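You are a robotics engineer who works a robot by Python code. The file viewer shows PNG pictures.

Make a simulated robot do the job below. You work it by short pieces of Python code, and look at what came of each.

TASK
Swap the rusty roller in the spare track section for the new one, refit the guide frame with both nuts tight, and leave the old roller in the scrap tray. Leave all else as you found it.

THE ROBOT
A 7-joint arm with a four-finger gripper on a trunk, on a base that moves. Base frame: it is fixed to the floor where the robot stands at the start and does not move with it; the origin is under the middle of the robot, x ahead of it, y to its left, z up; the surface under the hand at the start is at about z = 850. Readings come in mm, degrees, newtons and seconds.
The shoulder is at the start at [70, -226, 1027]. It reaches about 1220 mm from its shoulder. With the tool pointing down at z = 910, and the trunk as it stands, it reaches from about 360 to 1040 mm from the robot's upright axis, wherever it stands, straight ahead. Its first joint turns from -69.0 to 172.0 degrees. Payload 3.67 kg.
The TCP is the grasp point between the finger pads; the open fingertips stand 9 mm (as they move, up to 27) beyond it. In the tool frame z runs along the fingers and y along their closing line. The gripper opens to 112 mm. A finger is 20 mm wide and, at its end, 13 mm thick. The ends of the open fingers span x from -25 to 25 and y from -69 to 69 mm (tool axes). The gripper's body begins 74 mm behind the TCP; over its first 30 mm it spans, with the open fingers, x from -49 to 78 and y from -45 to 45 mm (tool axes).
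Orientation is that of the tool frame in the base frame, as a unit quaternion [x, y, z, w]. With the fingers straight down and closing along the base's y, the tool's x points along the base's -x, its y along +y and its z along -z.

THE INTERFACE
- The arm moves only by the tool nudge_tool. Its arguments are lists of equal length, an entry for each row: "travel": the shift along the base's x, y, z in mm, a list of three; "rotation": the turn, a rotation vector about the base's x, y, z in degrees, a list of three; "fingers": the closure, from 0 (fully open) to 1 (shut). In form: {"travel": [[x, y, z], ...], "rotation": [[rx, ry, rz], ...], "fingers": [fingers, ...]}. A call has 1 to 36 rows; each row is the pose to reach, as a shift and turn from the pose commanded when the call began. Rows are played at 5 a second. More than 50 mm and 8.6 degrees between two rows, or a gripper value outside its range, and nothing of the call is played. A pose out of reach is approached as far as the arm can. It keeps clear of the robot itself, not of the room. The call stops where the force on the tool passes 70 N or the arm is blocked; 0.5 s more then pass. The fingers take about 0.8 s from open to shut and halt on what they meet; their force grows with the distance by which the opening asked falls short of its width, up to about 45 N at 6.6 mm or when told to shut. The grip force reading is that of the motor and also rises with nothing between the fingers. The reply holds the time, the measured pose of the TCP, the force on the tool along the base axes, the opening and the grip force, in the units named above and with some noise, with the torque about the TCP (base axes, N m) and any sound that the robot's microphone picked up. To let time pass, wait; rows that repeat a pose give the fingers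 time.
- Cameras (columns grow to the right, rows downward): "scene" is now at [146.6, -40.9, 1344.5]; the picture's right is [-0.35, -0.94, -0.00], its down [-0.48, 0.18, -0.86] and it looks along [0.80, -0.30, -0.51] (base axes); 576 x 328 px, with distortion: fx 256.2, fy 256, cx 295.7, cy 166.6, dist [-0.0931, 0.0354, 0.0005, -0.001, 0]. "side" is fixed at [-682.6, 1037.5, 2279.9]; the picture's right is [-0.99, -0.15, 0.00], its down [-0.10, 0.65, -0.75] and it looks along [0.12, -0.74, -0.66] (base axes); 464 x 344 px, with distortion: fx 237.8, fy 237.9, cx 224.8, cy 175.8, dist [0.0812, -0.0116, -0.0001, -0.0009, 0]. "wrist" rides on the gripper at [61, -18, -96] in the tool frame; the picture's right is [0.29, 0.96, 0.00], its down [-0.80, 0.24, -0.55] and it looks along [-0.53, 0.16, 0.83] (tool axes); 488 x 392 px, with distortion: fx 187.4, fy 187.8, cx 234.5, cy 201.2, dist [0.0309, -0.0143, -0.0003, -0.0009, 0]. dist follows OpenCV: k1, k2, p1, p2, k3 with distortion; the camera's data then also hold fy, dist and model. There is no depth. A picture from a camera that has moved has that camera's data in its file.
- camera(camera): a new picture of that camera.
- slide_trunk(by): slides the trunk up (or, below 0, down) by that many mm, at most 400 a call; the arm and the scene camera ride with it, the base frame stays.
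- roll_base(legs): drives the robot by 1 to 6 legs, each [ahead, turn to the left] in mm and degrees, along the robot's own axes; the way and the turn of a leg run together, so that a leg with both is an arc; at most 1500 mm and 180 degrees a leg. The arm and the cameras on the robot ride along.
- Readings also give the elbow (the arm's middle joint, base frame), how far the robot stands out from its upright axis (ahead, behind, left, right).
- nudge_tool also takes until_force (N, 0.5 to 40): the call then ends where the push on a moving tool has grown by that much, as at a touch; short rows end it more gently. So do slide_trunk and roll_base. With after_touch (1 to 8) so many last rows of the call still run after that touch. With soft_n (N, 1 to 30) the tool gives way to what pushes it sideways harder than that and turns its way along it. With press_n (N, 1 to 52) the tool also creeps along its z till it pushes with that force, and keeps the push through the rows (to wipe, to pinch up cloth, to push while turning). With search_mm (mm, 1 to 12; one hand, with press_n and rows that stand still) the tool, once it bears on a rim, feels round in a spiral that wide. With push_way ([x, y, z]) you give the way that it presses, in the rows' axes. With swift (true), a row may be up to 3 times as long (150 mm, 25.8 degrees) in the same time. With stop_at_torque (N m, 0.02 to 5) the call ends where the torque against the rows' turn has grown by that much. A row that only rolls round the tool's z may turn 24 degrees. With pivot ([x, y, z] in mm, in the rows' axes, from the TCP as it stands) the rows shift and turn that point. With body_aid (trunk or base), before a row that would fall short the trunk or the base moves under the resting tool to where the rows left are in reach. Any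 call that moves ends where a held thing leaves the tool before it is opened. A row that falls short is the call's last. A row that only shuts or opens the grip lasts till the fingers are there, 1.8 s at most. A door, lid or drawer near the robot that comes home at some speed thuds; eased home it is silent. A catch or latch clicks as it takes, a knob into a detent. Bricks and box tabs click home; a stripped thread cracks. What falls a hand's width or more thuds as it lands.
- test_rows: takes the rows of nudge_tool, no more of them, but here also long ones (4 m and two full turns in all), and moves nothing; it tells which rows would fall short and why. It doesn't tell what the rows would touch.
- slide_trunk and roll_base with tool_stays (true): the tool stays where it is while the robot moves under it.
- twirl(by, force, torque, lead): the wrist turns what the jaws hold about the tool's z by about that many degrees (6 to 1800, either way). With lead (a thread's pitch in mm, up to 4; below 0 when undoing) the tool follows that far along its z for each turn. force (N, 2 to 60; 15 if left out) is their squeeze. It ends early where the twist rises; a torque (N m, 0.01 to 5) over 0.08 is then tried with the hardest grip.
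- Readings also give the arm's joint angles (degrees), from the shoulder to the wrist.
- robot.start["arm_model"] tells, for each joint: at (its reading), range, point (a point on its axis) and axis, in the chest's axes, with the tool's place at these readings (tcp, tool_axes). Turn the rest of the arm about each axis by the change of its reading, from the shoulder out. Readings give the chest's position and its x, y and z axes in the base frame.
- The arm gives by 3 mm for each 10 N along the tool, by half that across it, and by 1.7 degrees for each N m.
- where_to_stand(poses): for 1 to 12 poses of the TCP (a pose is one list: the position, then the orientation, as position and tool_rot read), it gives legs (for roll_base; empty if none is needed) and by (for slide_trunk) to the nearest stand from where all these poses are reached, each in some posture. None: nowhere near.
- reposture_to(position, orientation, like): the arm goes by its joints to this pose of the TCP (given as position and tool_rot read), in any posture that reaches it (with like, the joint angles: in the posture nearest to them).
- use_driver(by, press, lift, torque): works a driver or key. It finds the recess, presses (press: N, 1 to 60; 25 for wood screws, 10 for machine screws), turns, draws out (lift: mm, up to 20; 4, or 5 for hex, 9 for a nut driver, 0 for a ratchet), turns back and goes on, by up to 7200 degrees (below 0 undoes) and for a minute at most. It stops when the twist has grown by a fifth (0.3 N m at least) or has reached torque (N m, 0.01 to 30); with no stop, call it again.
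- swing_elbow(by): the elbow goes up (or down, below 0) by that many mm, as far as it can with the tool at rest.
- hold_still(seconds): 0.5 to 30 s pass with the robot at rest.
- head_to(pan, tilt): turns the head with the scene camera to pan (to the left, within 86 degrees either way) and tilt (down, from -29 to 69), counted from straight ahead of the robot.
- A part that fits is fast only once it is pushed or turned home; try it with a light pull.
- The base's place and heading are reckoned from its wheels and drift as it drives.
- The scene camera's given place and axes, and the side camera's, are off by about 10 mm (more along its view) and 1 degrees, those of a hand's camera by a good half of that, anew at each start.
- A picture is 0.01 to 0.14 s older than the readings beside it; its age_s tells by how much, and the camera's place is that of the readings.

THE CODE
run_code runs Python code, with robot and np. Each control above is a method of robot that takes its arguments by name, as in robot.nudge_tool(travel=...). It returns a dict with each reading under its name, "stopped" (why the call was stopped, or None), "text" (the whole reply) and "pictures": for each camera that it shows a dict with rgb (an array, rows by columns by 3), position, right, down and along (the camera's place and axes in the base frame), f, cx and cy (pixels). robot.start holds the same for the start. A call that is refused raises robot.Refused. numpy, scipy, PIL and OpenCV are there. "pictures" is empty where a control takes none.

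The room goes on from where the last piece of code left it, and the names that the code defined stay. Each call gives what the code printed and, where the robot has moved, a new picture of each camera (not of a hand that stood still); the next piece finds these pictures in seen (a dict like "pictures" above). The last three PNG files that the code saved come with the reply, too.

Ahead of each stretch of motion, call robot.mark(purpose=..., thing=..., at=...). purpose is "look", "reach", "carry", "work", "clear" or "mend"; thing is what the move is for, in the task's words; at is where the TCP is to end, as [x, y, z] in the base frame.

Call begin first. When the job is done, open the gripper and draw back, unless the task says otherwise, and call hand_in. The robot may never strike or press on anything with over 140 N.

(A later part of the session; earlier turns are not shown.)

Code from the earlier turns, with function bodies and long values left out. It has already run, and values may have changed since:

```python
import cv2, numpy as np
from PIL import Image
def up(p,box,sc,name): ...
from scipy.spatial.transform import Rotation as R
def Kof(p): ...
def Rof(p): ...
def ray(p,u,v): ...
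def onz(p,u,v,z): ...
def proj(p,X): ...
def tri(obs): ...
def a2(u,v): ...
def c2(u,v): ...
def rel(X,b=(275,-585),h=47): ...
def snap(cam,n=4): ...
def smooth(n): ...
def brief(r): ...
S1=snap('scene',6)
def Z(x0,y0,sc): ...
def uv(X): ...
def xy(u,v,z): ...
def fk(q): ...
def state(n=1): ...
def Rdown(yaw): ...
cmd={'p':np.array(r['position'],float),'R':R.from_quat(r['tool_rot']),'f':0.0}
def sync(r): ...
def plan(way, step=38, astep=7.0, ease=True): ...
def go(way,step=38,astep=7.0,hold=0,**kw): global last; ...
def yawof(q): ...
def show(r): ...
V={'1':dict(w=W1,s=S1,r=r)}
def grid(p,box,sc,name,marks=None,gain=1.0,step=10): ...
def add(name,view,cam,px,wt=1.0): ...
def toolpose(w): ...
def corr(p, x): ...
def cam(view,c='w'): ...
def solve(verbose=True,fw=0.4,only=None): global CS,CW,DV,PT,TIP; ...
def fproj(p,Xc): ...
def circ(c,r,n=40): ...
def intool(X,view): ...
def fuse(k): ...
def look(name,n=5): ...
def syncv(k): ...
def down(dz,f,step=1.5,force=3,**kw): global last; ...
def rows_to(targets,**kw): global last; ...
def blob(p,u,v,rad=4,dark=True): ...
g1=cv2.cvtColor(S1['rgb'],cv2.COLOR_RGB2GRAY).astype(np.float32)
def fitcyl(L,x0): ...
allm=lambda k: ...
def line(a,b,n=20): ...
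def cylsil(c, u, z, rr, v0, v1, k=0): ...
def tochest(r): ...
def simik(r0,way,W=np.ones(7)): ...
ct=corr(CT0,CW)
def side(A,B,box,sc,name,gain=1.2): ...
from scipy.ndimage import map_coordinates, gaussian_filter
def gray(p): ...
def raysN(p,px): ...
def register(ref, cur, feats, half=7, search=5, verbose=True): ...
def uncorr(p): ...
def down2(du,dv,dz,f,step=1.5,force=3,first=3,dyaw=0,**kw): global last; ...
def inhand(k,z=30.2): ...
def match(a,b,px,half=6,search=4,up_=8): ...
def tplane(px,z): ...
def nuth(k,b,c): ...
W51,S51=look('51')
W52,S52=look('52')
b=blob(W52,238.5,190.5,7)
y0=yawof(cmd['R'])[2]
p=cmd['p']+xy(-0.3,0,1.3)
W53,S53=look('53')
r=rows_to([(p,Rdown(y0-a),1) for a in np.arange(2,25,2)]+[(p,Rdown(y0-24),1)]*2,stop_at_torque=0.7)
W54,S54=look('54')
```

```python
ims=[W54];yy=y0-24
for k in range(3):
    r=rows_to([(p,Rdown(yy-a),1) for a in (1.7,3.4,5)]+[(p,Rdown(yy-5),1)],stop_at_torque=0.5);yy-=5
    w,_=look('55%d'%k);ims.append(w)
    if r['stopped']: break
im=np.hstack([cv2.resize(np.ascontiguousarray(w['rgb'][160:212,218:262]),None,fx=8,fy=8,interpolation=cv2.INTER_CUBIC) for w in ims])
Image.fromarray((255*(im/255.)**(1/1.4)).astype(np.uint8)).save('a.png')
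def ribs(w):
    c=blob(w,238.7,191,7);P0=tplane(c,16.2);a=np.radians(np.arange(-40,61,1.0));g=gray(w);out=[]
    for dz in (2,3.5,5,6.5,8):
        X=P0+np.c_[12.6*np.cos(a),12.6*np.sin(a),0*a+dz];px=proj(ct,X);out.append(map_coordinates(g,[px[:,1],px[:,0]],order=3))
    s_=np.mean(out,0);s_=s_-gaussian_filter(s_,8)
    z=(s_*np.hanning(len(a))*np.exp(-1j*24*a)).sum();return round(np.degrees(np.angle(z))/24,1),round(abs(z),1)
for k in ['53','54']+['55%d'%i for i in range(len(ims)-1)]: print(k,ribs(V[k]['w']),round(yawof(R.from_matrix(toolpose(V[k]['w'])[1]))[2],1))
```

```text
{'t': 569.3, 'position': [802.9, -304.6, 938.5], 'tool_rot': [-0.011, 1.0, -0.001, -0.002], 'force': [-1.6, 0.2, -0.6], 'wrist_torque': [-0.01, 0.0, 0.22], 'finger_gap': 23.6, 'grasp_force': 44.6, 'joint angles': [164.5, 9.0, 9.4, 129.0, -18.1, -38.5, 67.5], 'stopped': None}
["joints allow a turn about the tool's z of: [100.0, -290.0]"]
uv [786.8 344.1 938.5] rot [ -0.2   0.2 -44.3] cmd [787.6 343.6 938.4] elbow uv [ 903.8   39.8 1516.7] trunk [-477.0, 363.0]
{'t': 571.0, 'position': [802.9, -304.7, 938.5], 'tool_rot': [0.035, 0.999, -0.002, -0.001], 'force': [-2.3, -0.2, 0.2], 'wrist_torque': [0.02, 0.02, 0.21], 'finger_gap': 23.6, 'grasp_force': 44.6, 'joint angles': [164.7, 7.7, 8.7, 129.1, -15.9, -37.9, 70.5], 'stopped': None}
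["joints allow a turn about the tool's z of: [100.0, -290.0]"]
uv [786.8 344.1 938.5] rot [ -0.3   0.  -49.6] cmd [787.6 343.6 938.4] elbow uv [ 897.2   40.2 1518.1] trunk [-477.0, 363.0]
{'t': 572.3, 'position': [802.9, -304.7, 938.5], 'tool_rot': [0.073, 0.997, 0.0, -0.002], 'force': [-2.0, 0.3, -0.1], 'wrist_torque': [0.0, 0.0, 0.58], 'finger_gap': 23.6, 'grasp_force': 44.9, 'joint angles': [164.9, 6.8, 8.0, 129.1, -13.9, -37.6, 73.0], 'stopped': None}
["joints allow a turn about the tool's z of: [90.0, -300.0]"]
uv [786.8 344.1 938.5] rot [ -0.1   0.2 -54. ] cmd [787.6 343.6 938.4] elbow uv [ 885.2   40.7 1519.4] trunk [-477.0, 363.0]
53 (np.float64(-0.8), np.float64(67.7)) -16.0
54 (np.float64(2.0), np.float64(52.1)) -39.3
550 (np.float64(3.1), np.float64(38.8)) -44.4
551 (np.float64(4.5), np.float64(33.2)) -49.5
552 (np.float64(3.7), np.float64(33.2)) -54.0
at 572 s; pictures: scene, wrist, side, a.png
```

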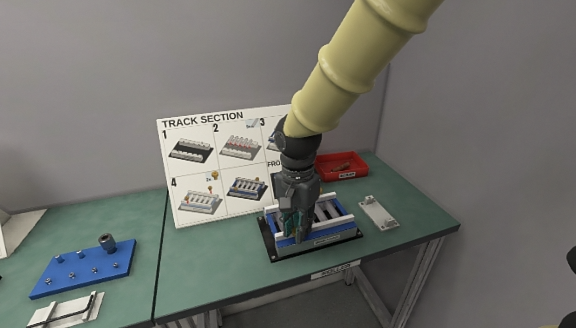

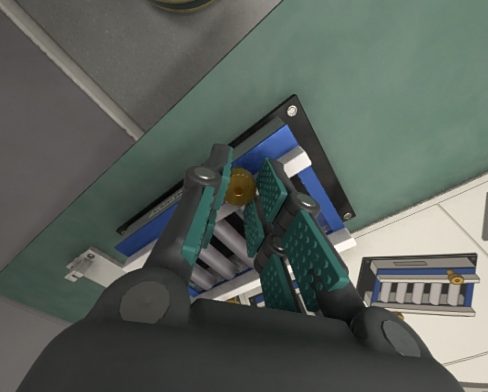

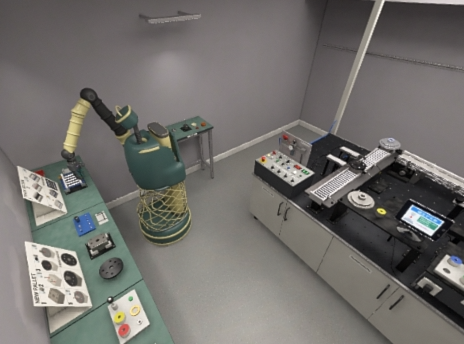

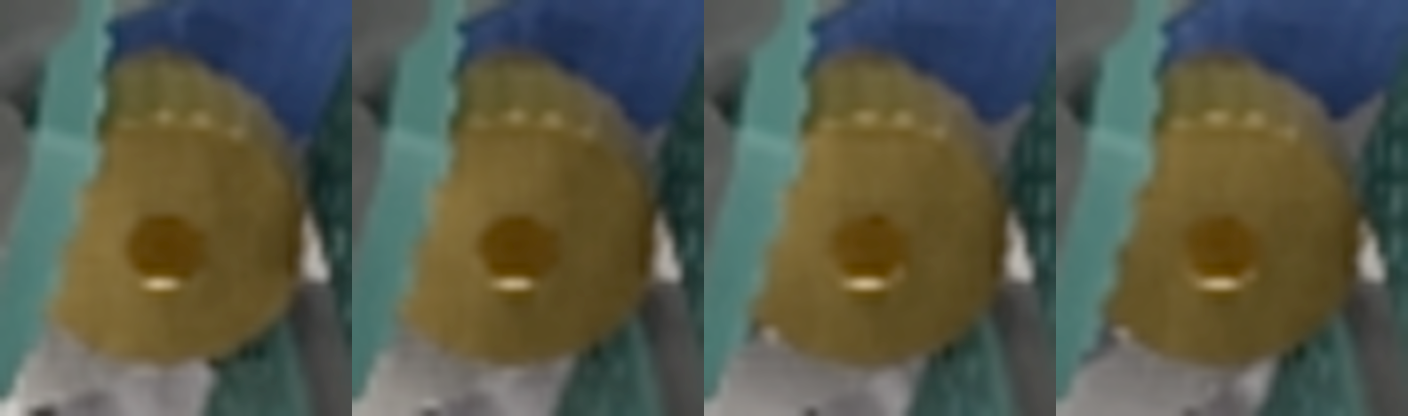

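```python
ims=[V['552']['w']];keys=['552']
for k in range(2):
    r=rows_to([(p,Rdown(yy-a),1) for a in (1.3,2.7,4)]+[(p,Rdown(yy-4),1)],stop_at_torque=0.35);yy-=4
    w,_=look('56%d'%k);ims.append(w);keys.append('56%d'%k)
    if r['stopped'] or r['wrist_torque'][2]>0.8: break
im=np.hstack([cv2.resize(np.ascontiguousarray(w['rgb'][160:212,218:262]),None,fx=8,fy=8,interpolation=cv2.INTER_CUBIC) for w in ims])
Image.fromarray((255*(im/255.)**(1/1.4)).astype(np.uint8)).save('a.png')
for k in keys: print(k,ribs(V[k]['w']),round(yawof(R.from_matrix(toolpose(V[k]['w'])[1]))[2],1))
```

```text
{'t': 573.2, 'position': [802.8, -304.6, 938.5], 'tool_rot': [0.107, 0.994, -0.003, -0.002], 'force': [-1.9, 0.4, 0.5], 'wrist_torque': [0.04, 0.01, 0.4], 'finger_gap': 23.6, 'grasp_force': 44.5, 'joint angles': [165.0, 5.9, 7.6, 129.1, -12.5, -37.6, 75.6], 'stopped': None}
["joints allow a turn about the tool's z of: [90.0, -300.0]"]
uv [786.7 344.1 938.5] rot [ -0.4   0.1 -57.9] cmd [787.6 343.6 938.4] elbow uv [ 876.    36.1 1520.7] trunk [-477.0, 363.0]
{'t': 574.1, 'position': [802.8, -304.7, 938.6], 'tool_rot': [0.145, 0.989, 0.0, -0.001], 'force': [-2.4, -0.3, -0.1], 'wrist_torque': [0.03, -0.01, 0.16], 'finger_gap': 23.2, 'grasp_force': 45.1, 'joint angles': [165.2, 4.9, 6.9, 129.1, -10.5, -37.2, 78.2], 'stopped': None}
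["joints allow a turn about the tool's z of: [90.0, -300.0]"]
uv [786.8 344.  938.6] rot [ -0.    0.1 -62.3] cmd [787.6 343.6 938.4] elbow uv [ 867.5   35.2 1524.1] trunk [-477.0, 363.0]
552 (np.float64(3.7), np.float64(33.2)) -54.0
560 (np.float64(7.5), np.float64(28.3)) -57.9
561 (np.float64(-2.5), np.float64(35.2)) -62.3
at 574 s; pictures: scene, wrist, side, a.png
```

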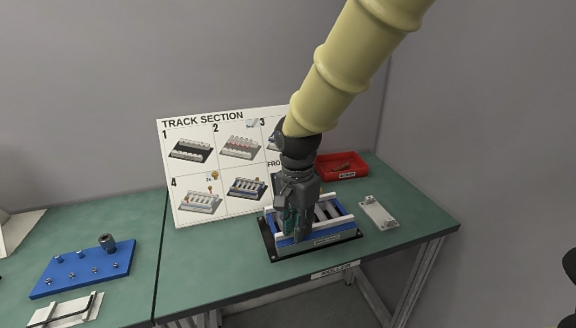

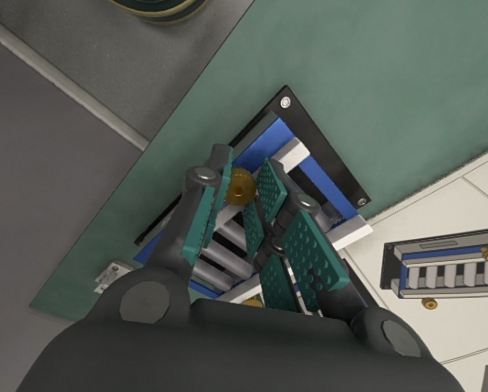

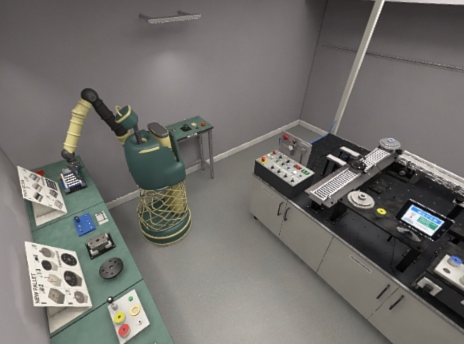

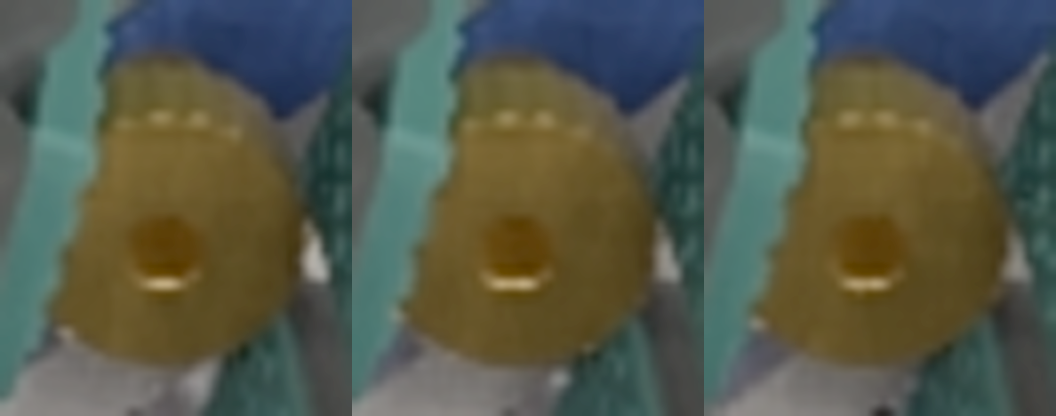

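```python
robot.mark(purpose='clear',thing='front nut',at=list(map(float,p)))
r=rows_to([(p,Rdown(yy),0.75),(p,Rdown(yy),0.67)])
robot.mark(purpose='reach',thing='back nut',at=list(map(float,xy(895.6,475.5,938.3))))
p0=uv(p)
r=go([(xy(p0[0],p0[1],960),Rdown(yy+2),0.67),(xy(805,363,972),Rdown(-54),0.67),(xy(882,460,972),Rdown(-28),0.67),(xy(896.3,475,958),Rdown(-21),0.67),(xy(896.3,475,938.3),Rdown(-20),0.67)],step=20,hold=1)
W57,S57=look('57');tp,Rt=toolpose(W57);print(uv(tp),yawof(R.from_matrix(Rt)))
b=blob(W57,238.5,191,7);nt=tplane(b,tp[2]-922.3);corr_=uv(Rt@(nt-[0.2,-0.2,16.2]));print(b,nt,corr_)
grid(W57,(170,120,310,260),7,'a.png',gain=1.2)
```

```text
{'t': 575.2, 'position': [803.5, -305.5, 938.2], 'tool_rot': [0.15, 0.989, -0.003, 0.001], 'force': [0.5, 0.4, -0.4], 'wrist_torque': [0.0, 0.04, -0.03], 'finger_gap': 36.5, 'grasp_force': 0.1, 'joint angles': [165.2, 4.5, 6.8, 129.0, -10.4, -37.5, 78.5], 'stopped': None}
['mean force: [-0.28, 0.09, -0.49]', "joints allow a turn about the tool's z of: [90.0, -300.0]"]
uv [787.8 343.9 938.2] rot [ -0.3  -0.3 -62.8] cmd [787.6 343.6 938.4] elbow uv [ 866.6   36.7 1522.1] trunk [-477.0, 363.0]
{'t': 578.1, 'position': [974.4, -287.6, 938.6], 'tool_rot': [-0.22, 0.975, -0.001, -0.001], 'force': [-0.6, 0.9, 0.1], 'wrist_torque': [-0.02, 0.0, 0.0], 'finger_gap': 36.5, 'grasp_force': 0.0, 'joint angles': [154.7, 21.9, 7.4, 111.1, -30.9, -49.1, 40.9], 'stopped': None}
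["joints allow a turn about the tool's z of: [170.0, -240.0]"]
uv [897.4 476.3 938.6] rot [ -0.2   0.1 -20.2] cmd [896.3 475.  938.3] elbow uv [1013.   113.9 1452.9] trunk [-477.0, 363.0]
[897.2 476.2 938.1] [ -0.2   0.1 -20.1]
[240.8 189.2] [ 2.   1.2 15.8] [-1.9 -1.2  0.4]
at 578 s; pictures: scene, wrist, side, a.png
```

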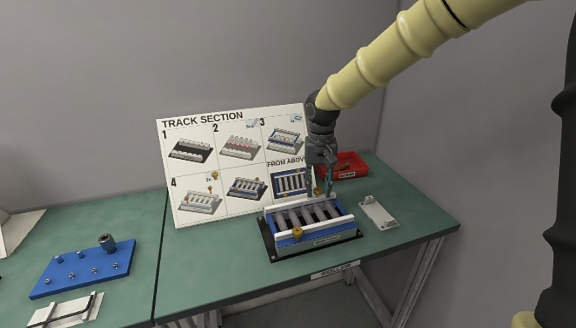

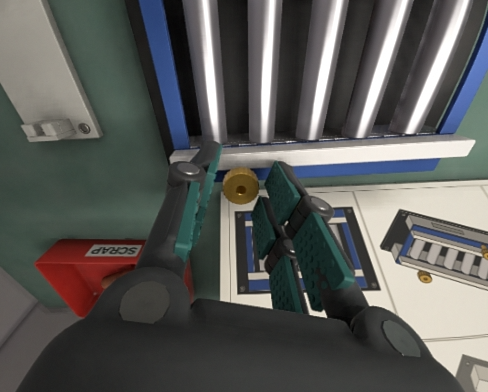

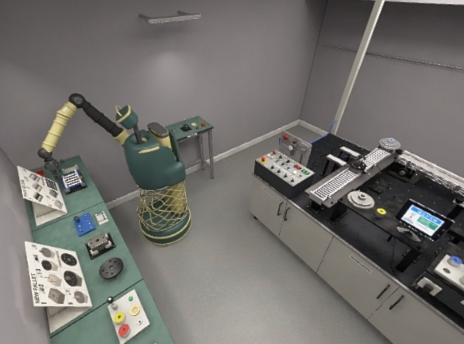

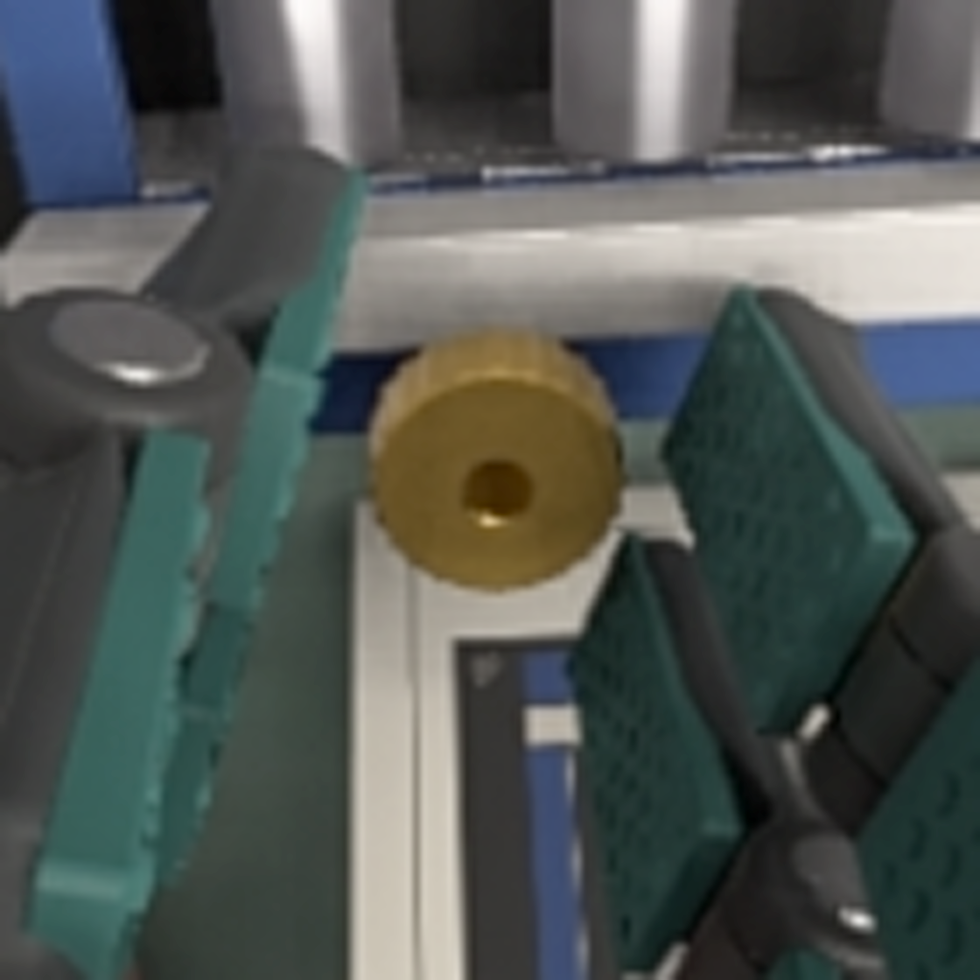

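```python
robot.mark(purpose='work',thing='back nut',at=list(map(float,xy(895.6,475.5,938.3))))
p=cmd['p']+xy(-1.6,-0.9,0.2);yy=-20
r=rows_to([(p,Rdown(yy),0.7),(p,Rdown(yy),0.75),(p,Rdown(yy),1),(p,Rdown(yy),1)])
w,_=look('58');ims=[w];ph=[ribs(w)];ys=[yawof(R.from_matrix(toolpose(w)[1]))[2]];slips=0
for k in range(8):
    r=rows_to([(p,Rdown(yy-a),1) for a in (1.7,3.4,5)]+[(p,Rdown(yy-5),1)],stop_at_torque=0.8);yy-=5
    w,_=look('59%d'%k);ims.append(w);ph.append(ribs(w));ys.append(yawof(R.from_matrix(toolpose(w)[1]))[2])
    d=(ph[-1][0]-ph[-2][0]+5)%15-5;print('hand turned',round(ys[-2]-ys[-1],1),'slip',round(d,1),ph[-1])
    slips=slips+1 if d>3.3 else 0
    if r['stopped'] or slips>=2: break
im=np.hstack([cv2.resize(np.ascontiguousarray(w['rgb'][160:212,218:262]),None,fx=7,fy=7,interpolation=cv2.INTER_CUBIC) for w in ims[-5:]])
Image.fromarray((255*(im/255.)**(1/1.4)).astype(np.uint8)).save('a.png')
```

```text
{'t': 579.2, 'position': [972.5, -287.1, 938.2], 'tool_rot': [-0.221, 0.975, 0.0, -0.001], 'force': [0.4, -1.2, 0.3], 'wrist_torque': [-0.03, -0.08, 0.11], 'finger_gap': 23.6, 'grasp_force': 44.9, 'joint angles': [154.8, 21.7, 7.5, 111.3, -30.9, -49.0, 40.9], 'stopped': None}
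['mean force: [-0.19, -0.64, -0.09]', "joints allow a turn about the tool's z of: [160.0, -240.0]"]
uv [895.7 475.3 938.2] rot [ -0.    0.1 -20.1] cmd [894.7 474.1 938.5] elbow uv [1015.1  111.  1453.2] trunk [-477.0, 363.0]
{'t': 580.5, 'position': [972.5, -287.0, 938.2], 'tool_rot': [-0.182, 0.983, 0.0, 0.001], 'force': [1.5, 0.8, 0.0], 'wrist_torque': [0.05, -0.01, 0.17], 'finger_gap': 23.6, 'grasp_force': 45.1, 'joint angles': [155.1, 20.5, 6.5, 111.4, -29.3, -48.2, 44.3], 'stopped': None}
["joints allow a turn about the tool's z of: [160.0, -240.0]"]
uv [895.6 475.4 938.2] rot [  0.   -0.1 -24.6] cmd [894.7 474.1 938.5] elbow uv [1003.5  112.1 1457.9] trunk [-477.0, 363.0]
hand turned 4.6 slip 6.6 (np.float64(7.3), np.float64(41.9))
{'t': 581.4, 'position': [972.7, -287.0, 938.2], 'tool_rot': [-0.141, 0.99, 0.002, 0.003], 'force': [5.3, 2.4, 0.2], 'wrist_torque': [0.06, -0.09, 0.22], 'finger_gap': 23.2, 'grasp_force': 44.5, 'joint angles': [155.3, 19.7, 5.8, 111.6, -28.3, -47.4, 48.2], 'stopped': None}
["joints allow a turn about the tool's z of: [150.0, -250.0]"]
uv [895.8 475.5 938.2] rot [  0.3  -0.2 -29.4] cmd [894.7 474.1 938.5] elbow uv [ 997.6  113.9 1461.3] trunk [-477.0, 363.0]
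hand turned 4.8 slip 3.9 (np.float64(-3.8), np.float64(50.6))
at 581 s; pictures: scene, wrist, side, a.png
```

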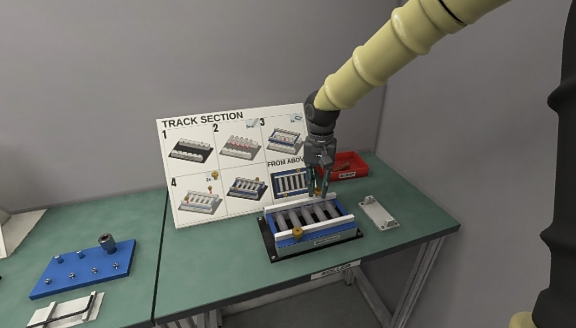

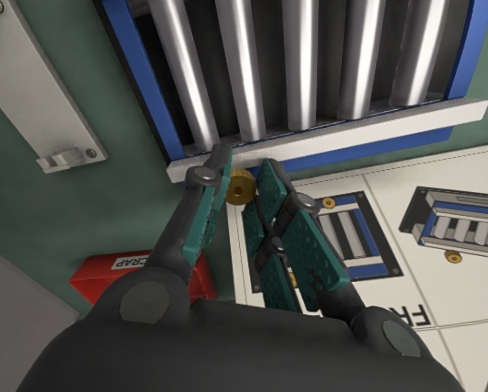

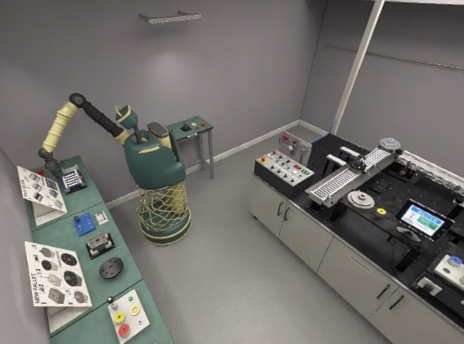

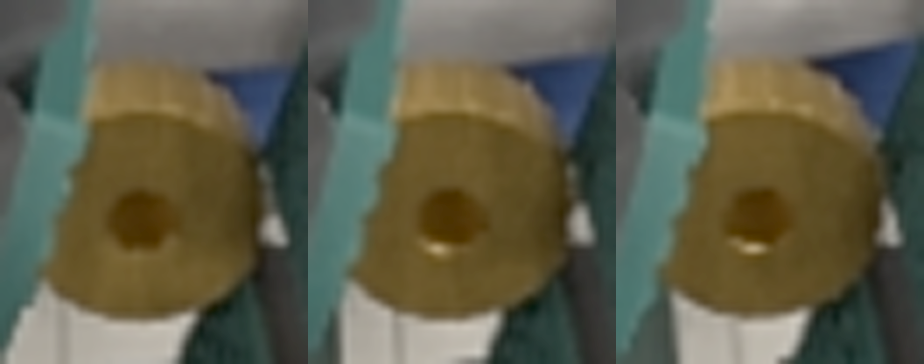

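```python
for k in range(5):
    r=rows_to([(p,Rdown(yy-a),1) for a in (2.5,5)],stop_at_torque=0.8);yy-=5
    w,_=look('60%d'%k);ims.append(w);ph.append(ribs(w));ys.append(yawof(R.from_matrix(toolpose(w)[1]))[2])
    d=(ph[-1][0]-ph[-2][0]+5)%15-5;print('>>> hand turned',round(ys[-2]-ys[-1],1),'slip',round(d,1),'torque',r['wrist_torque'][2],'gap',r['finger_gap'])
    if r['stopped'] or (r['wrist_torque'][2]>0.45 and d>3): break
```

```text
{'t': 582.1, 'position': [972.8, -287.0, 938.3], 'tool_rot': [-0.1, 0.995, 0.001, 0.001], 'force': [1.7, 1.6, -0.3], 'wrist_torque': [0.05, -0.04, 0.35], 'finger_gap': 22.7, 'grasp_force': 44.5, 'joint angles': [155.3, 18.7, 5.0, 111.5, -26.5, -47.1, 51.3], 'stopped': None}
["joints allow a turn about the tool's z of: [150.0, -250.0]"]
uv [895.8 475.6 938.3] rot [  0.2  -0.1 -34.1] cmd [894.7 474.1 938.5] elbow uv [ 991.7  112.5 1462.4] trunk [-477.0, 363.0]
>>> hand turned 4.7 slip 4.7 torque 0.35 gap 22.7
{'t': 582.8, 'position': [972.8, -287.0, 938.2], 'tool_rot': [-0.058, 0.998, 0.001, 0.0], 'force': [2.3, -1.5, 1.3], 'wrist_torque': [0.05, -0.11, 0.46], 'finger_gap': 22.8, 'grasp_force': 44.4, 'joint angles': [155.3, 17.6, 4.1, 111.4, -24.6, -46.7, 54.5], 'stopped': None}
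["joints allow a turn about the tool's z of: [140.0, -260.0]"]
uv [895.8 475.6 938.2] rot [  0.1   0.  -38.9] cmd [894.7 474.1 938.5] elbow uv [ 980.3  113.6 1464.8] trunk [-477.0, 363.0]
>>> hand turned 4.8 slip 3.8 torque 0.46 gap 22.8
at 583 s; pictures: scene, wrist, side
```

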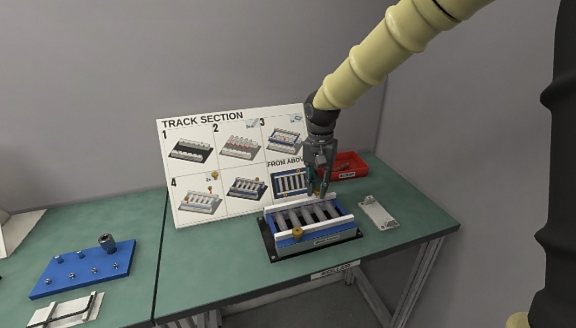

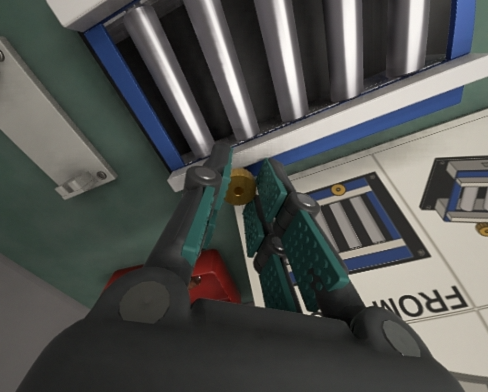

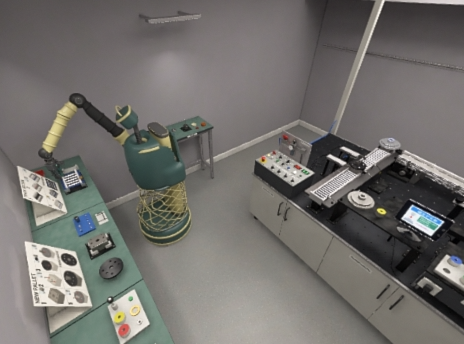

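```python
robot.mark(purpose='clear',thing='spare track section',at=list(map(float,xy(830,350,1075))))
r=rows_to([(p,Rdown(yy),0.75),(p,Rdown(yy),0.66)])
p0=uv(p)
r=go([(xy(p0[0],p0[1],965),Rdown(yy),0.66),(xy(880,440,1010),Rdown(yy),0.45),(xy(830,350,1075),Rdown(yy),0.0)],step=24,hold=1)
W61,S61=look('61',6);print(r['stands out'])
grid(W61,(0,0,488,330),2.6,'a.png',gain=1.15)
side(S1,S61,(245,140,415,285),4,'b.png',gain=1.15)
g2=cv2.cvtColor(S61['rgb'],cv2.COLOR_RGB2GRAY).astype(np.float32)
for nm,(x0,y0,x1,y1) in {'card':(155,110,255,225),'blue plate':(25,228,140,300)}.items():
    print(nm,cv2.phaseCorrelate(g1[y0:y1,x0:x1].copy(),g2[y0:y1,x0:x1].copy()))
```

```text
{'t': 583.7, 'position': [971.7, -286.8, 937.8], 'tool_rot': [-0.05, 0.999, 0.001, 0.0], 'force': [-0.1, 0.5, -0.9], 'wrist_torque': [-0.03, -0.01, 0.01], 'finger_gap': 38.0, 'grasp_force': 0.1, 'joint angles': [155.4, 17.3, 3.9, 111.6, -24.2, -46.4, 55.3], 'stopped': None}
['mean force: [0.96, 0.08, 0.23]', "joints allow a turn about the tool's z of: [140.0, -260.0]"]
uv [894.9 475.  937.8] rot [  0.1   0.  -39.9] cmd [894.7 474.1 938.5] elbow uv [ 980.4  110.4 1464.8] trunk [-477.0, 363.0]
{'t': 586.2, 'position': [835.9, -331.0, 1075.1], 'tool_rot': [-0.05, 0.999, -0.001, 0.003], 'force': [-0.2, 0.3, 0.1], 'wrist_torque': [-0.02, -0.03, 0.02], 'finger_gap': 112.2, 'grasp_force': 0.1, 'joint angles': [169.9, 33.2, 23.1, 121.9, -38.1, -66.9, 80.0], 'stopped': None}
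["joints allow a turn about the tool's z of: [90.0, -280.0]"]
uv [ 828.8  348.4 1075.1] rot [  0.   -0.4 -39.9] cmd [ 830.  350. 1075.] elbow uv [1101.8  -16.6 1458.8] trunk [-477.0, 363.0]
[619.0, 280.0, 300.0, 586.0]
card ((0.15814721620328953, 0.2419824380262412), 0.9894817527135213)
blue plate ((0.39955471190129543, 0.21820483334910534), 1.027006291460108)
at 586 s; pictures: scene, wrist, side, a.png, b.png
```

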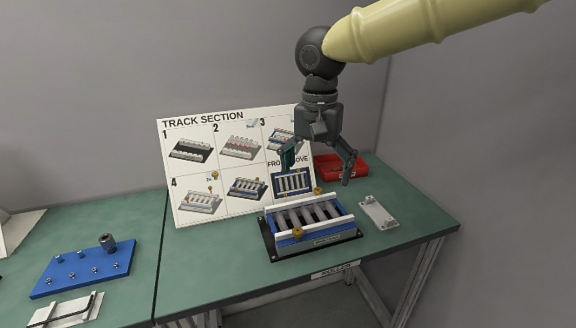

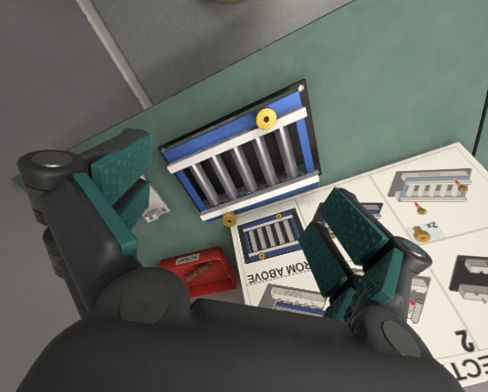

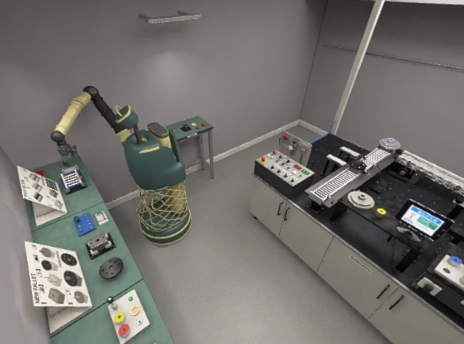

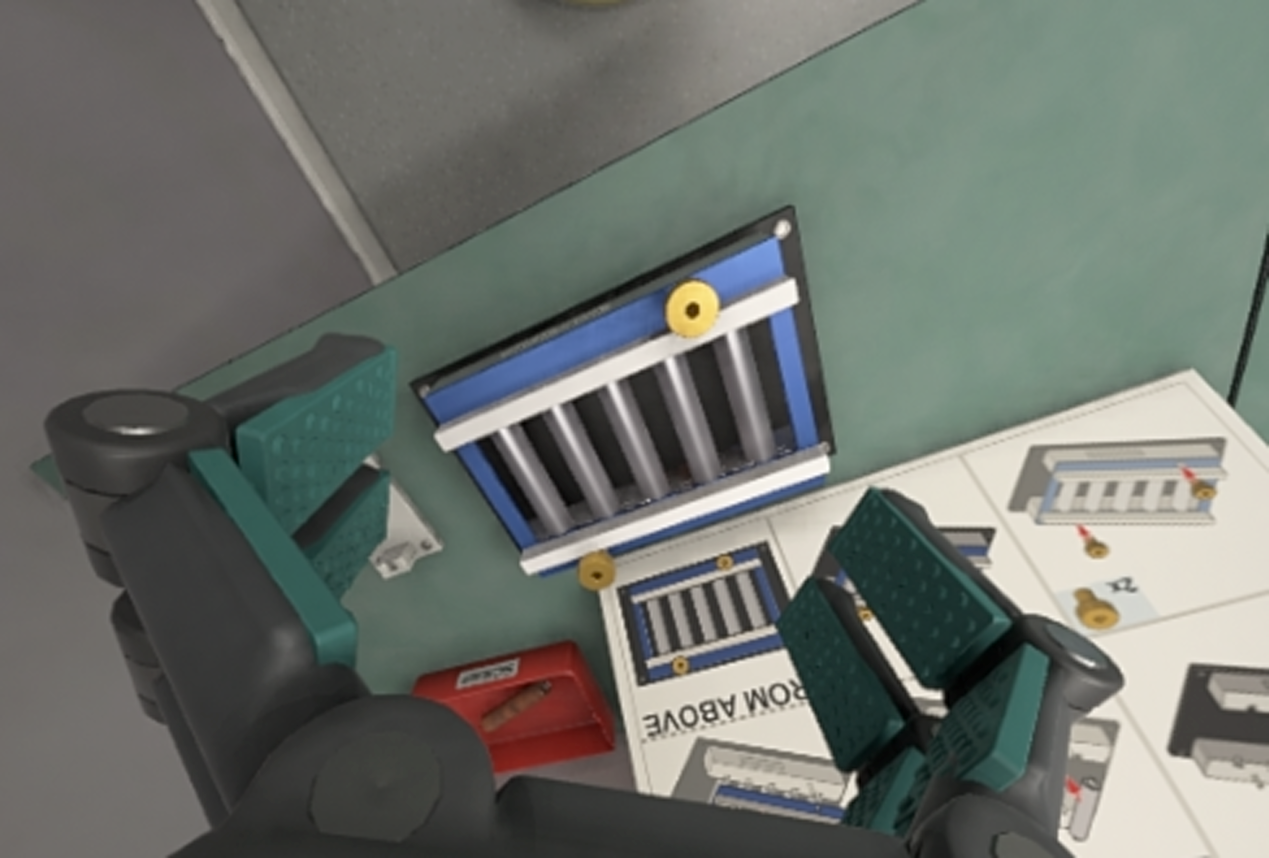

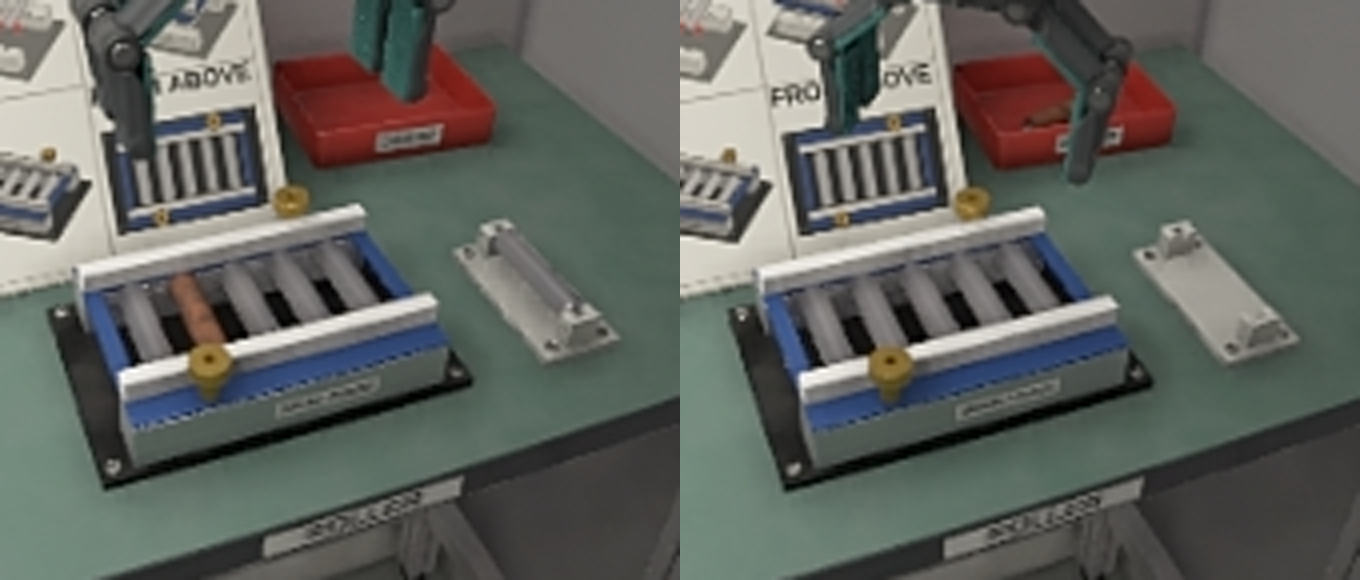

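Request:
hand_in()

```text
Handed in.
```

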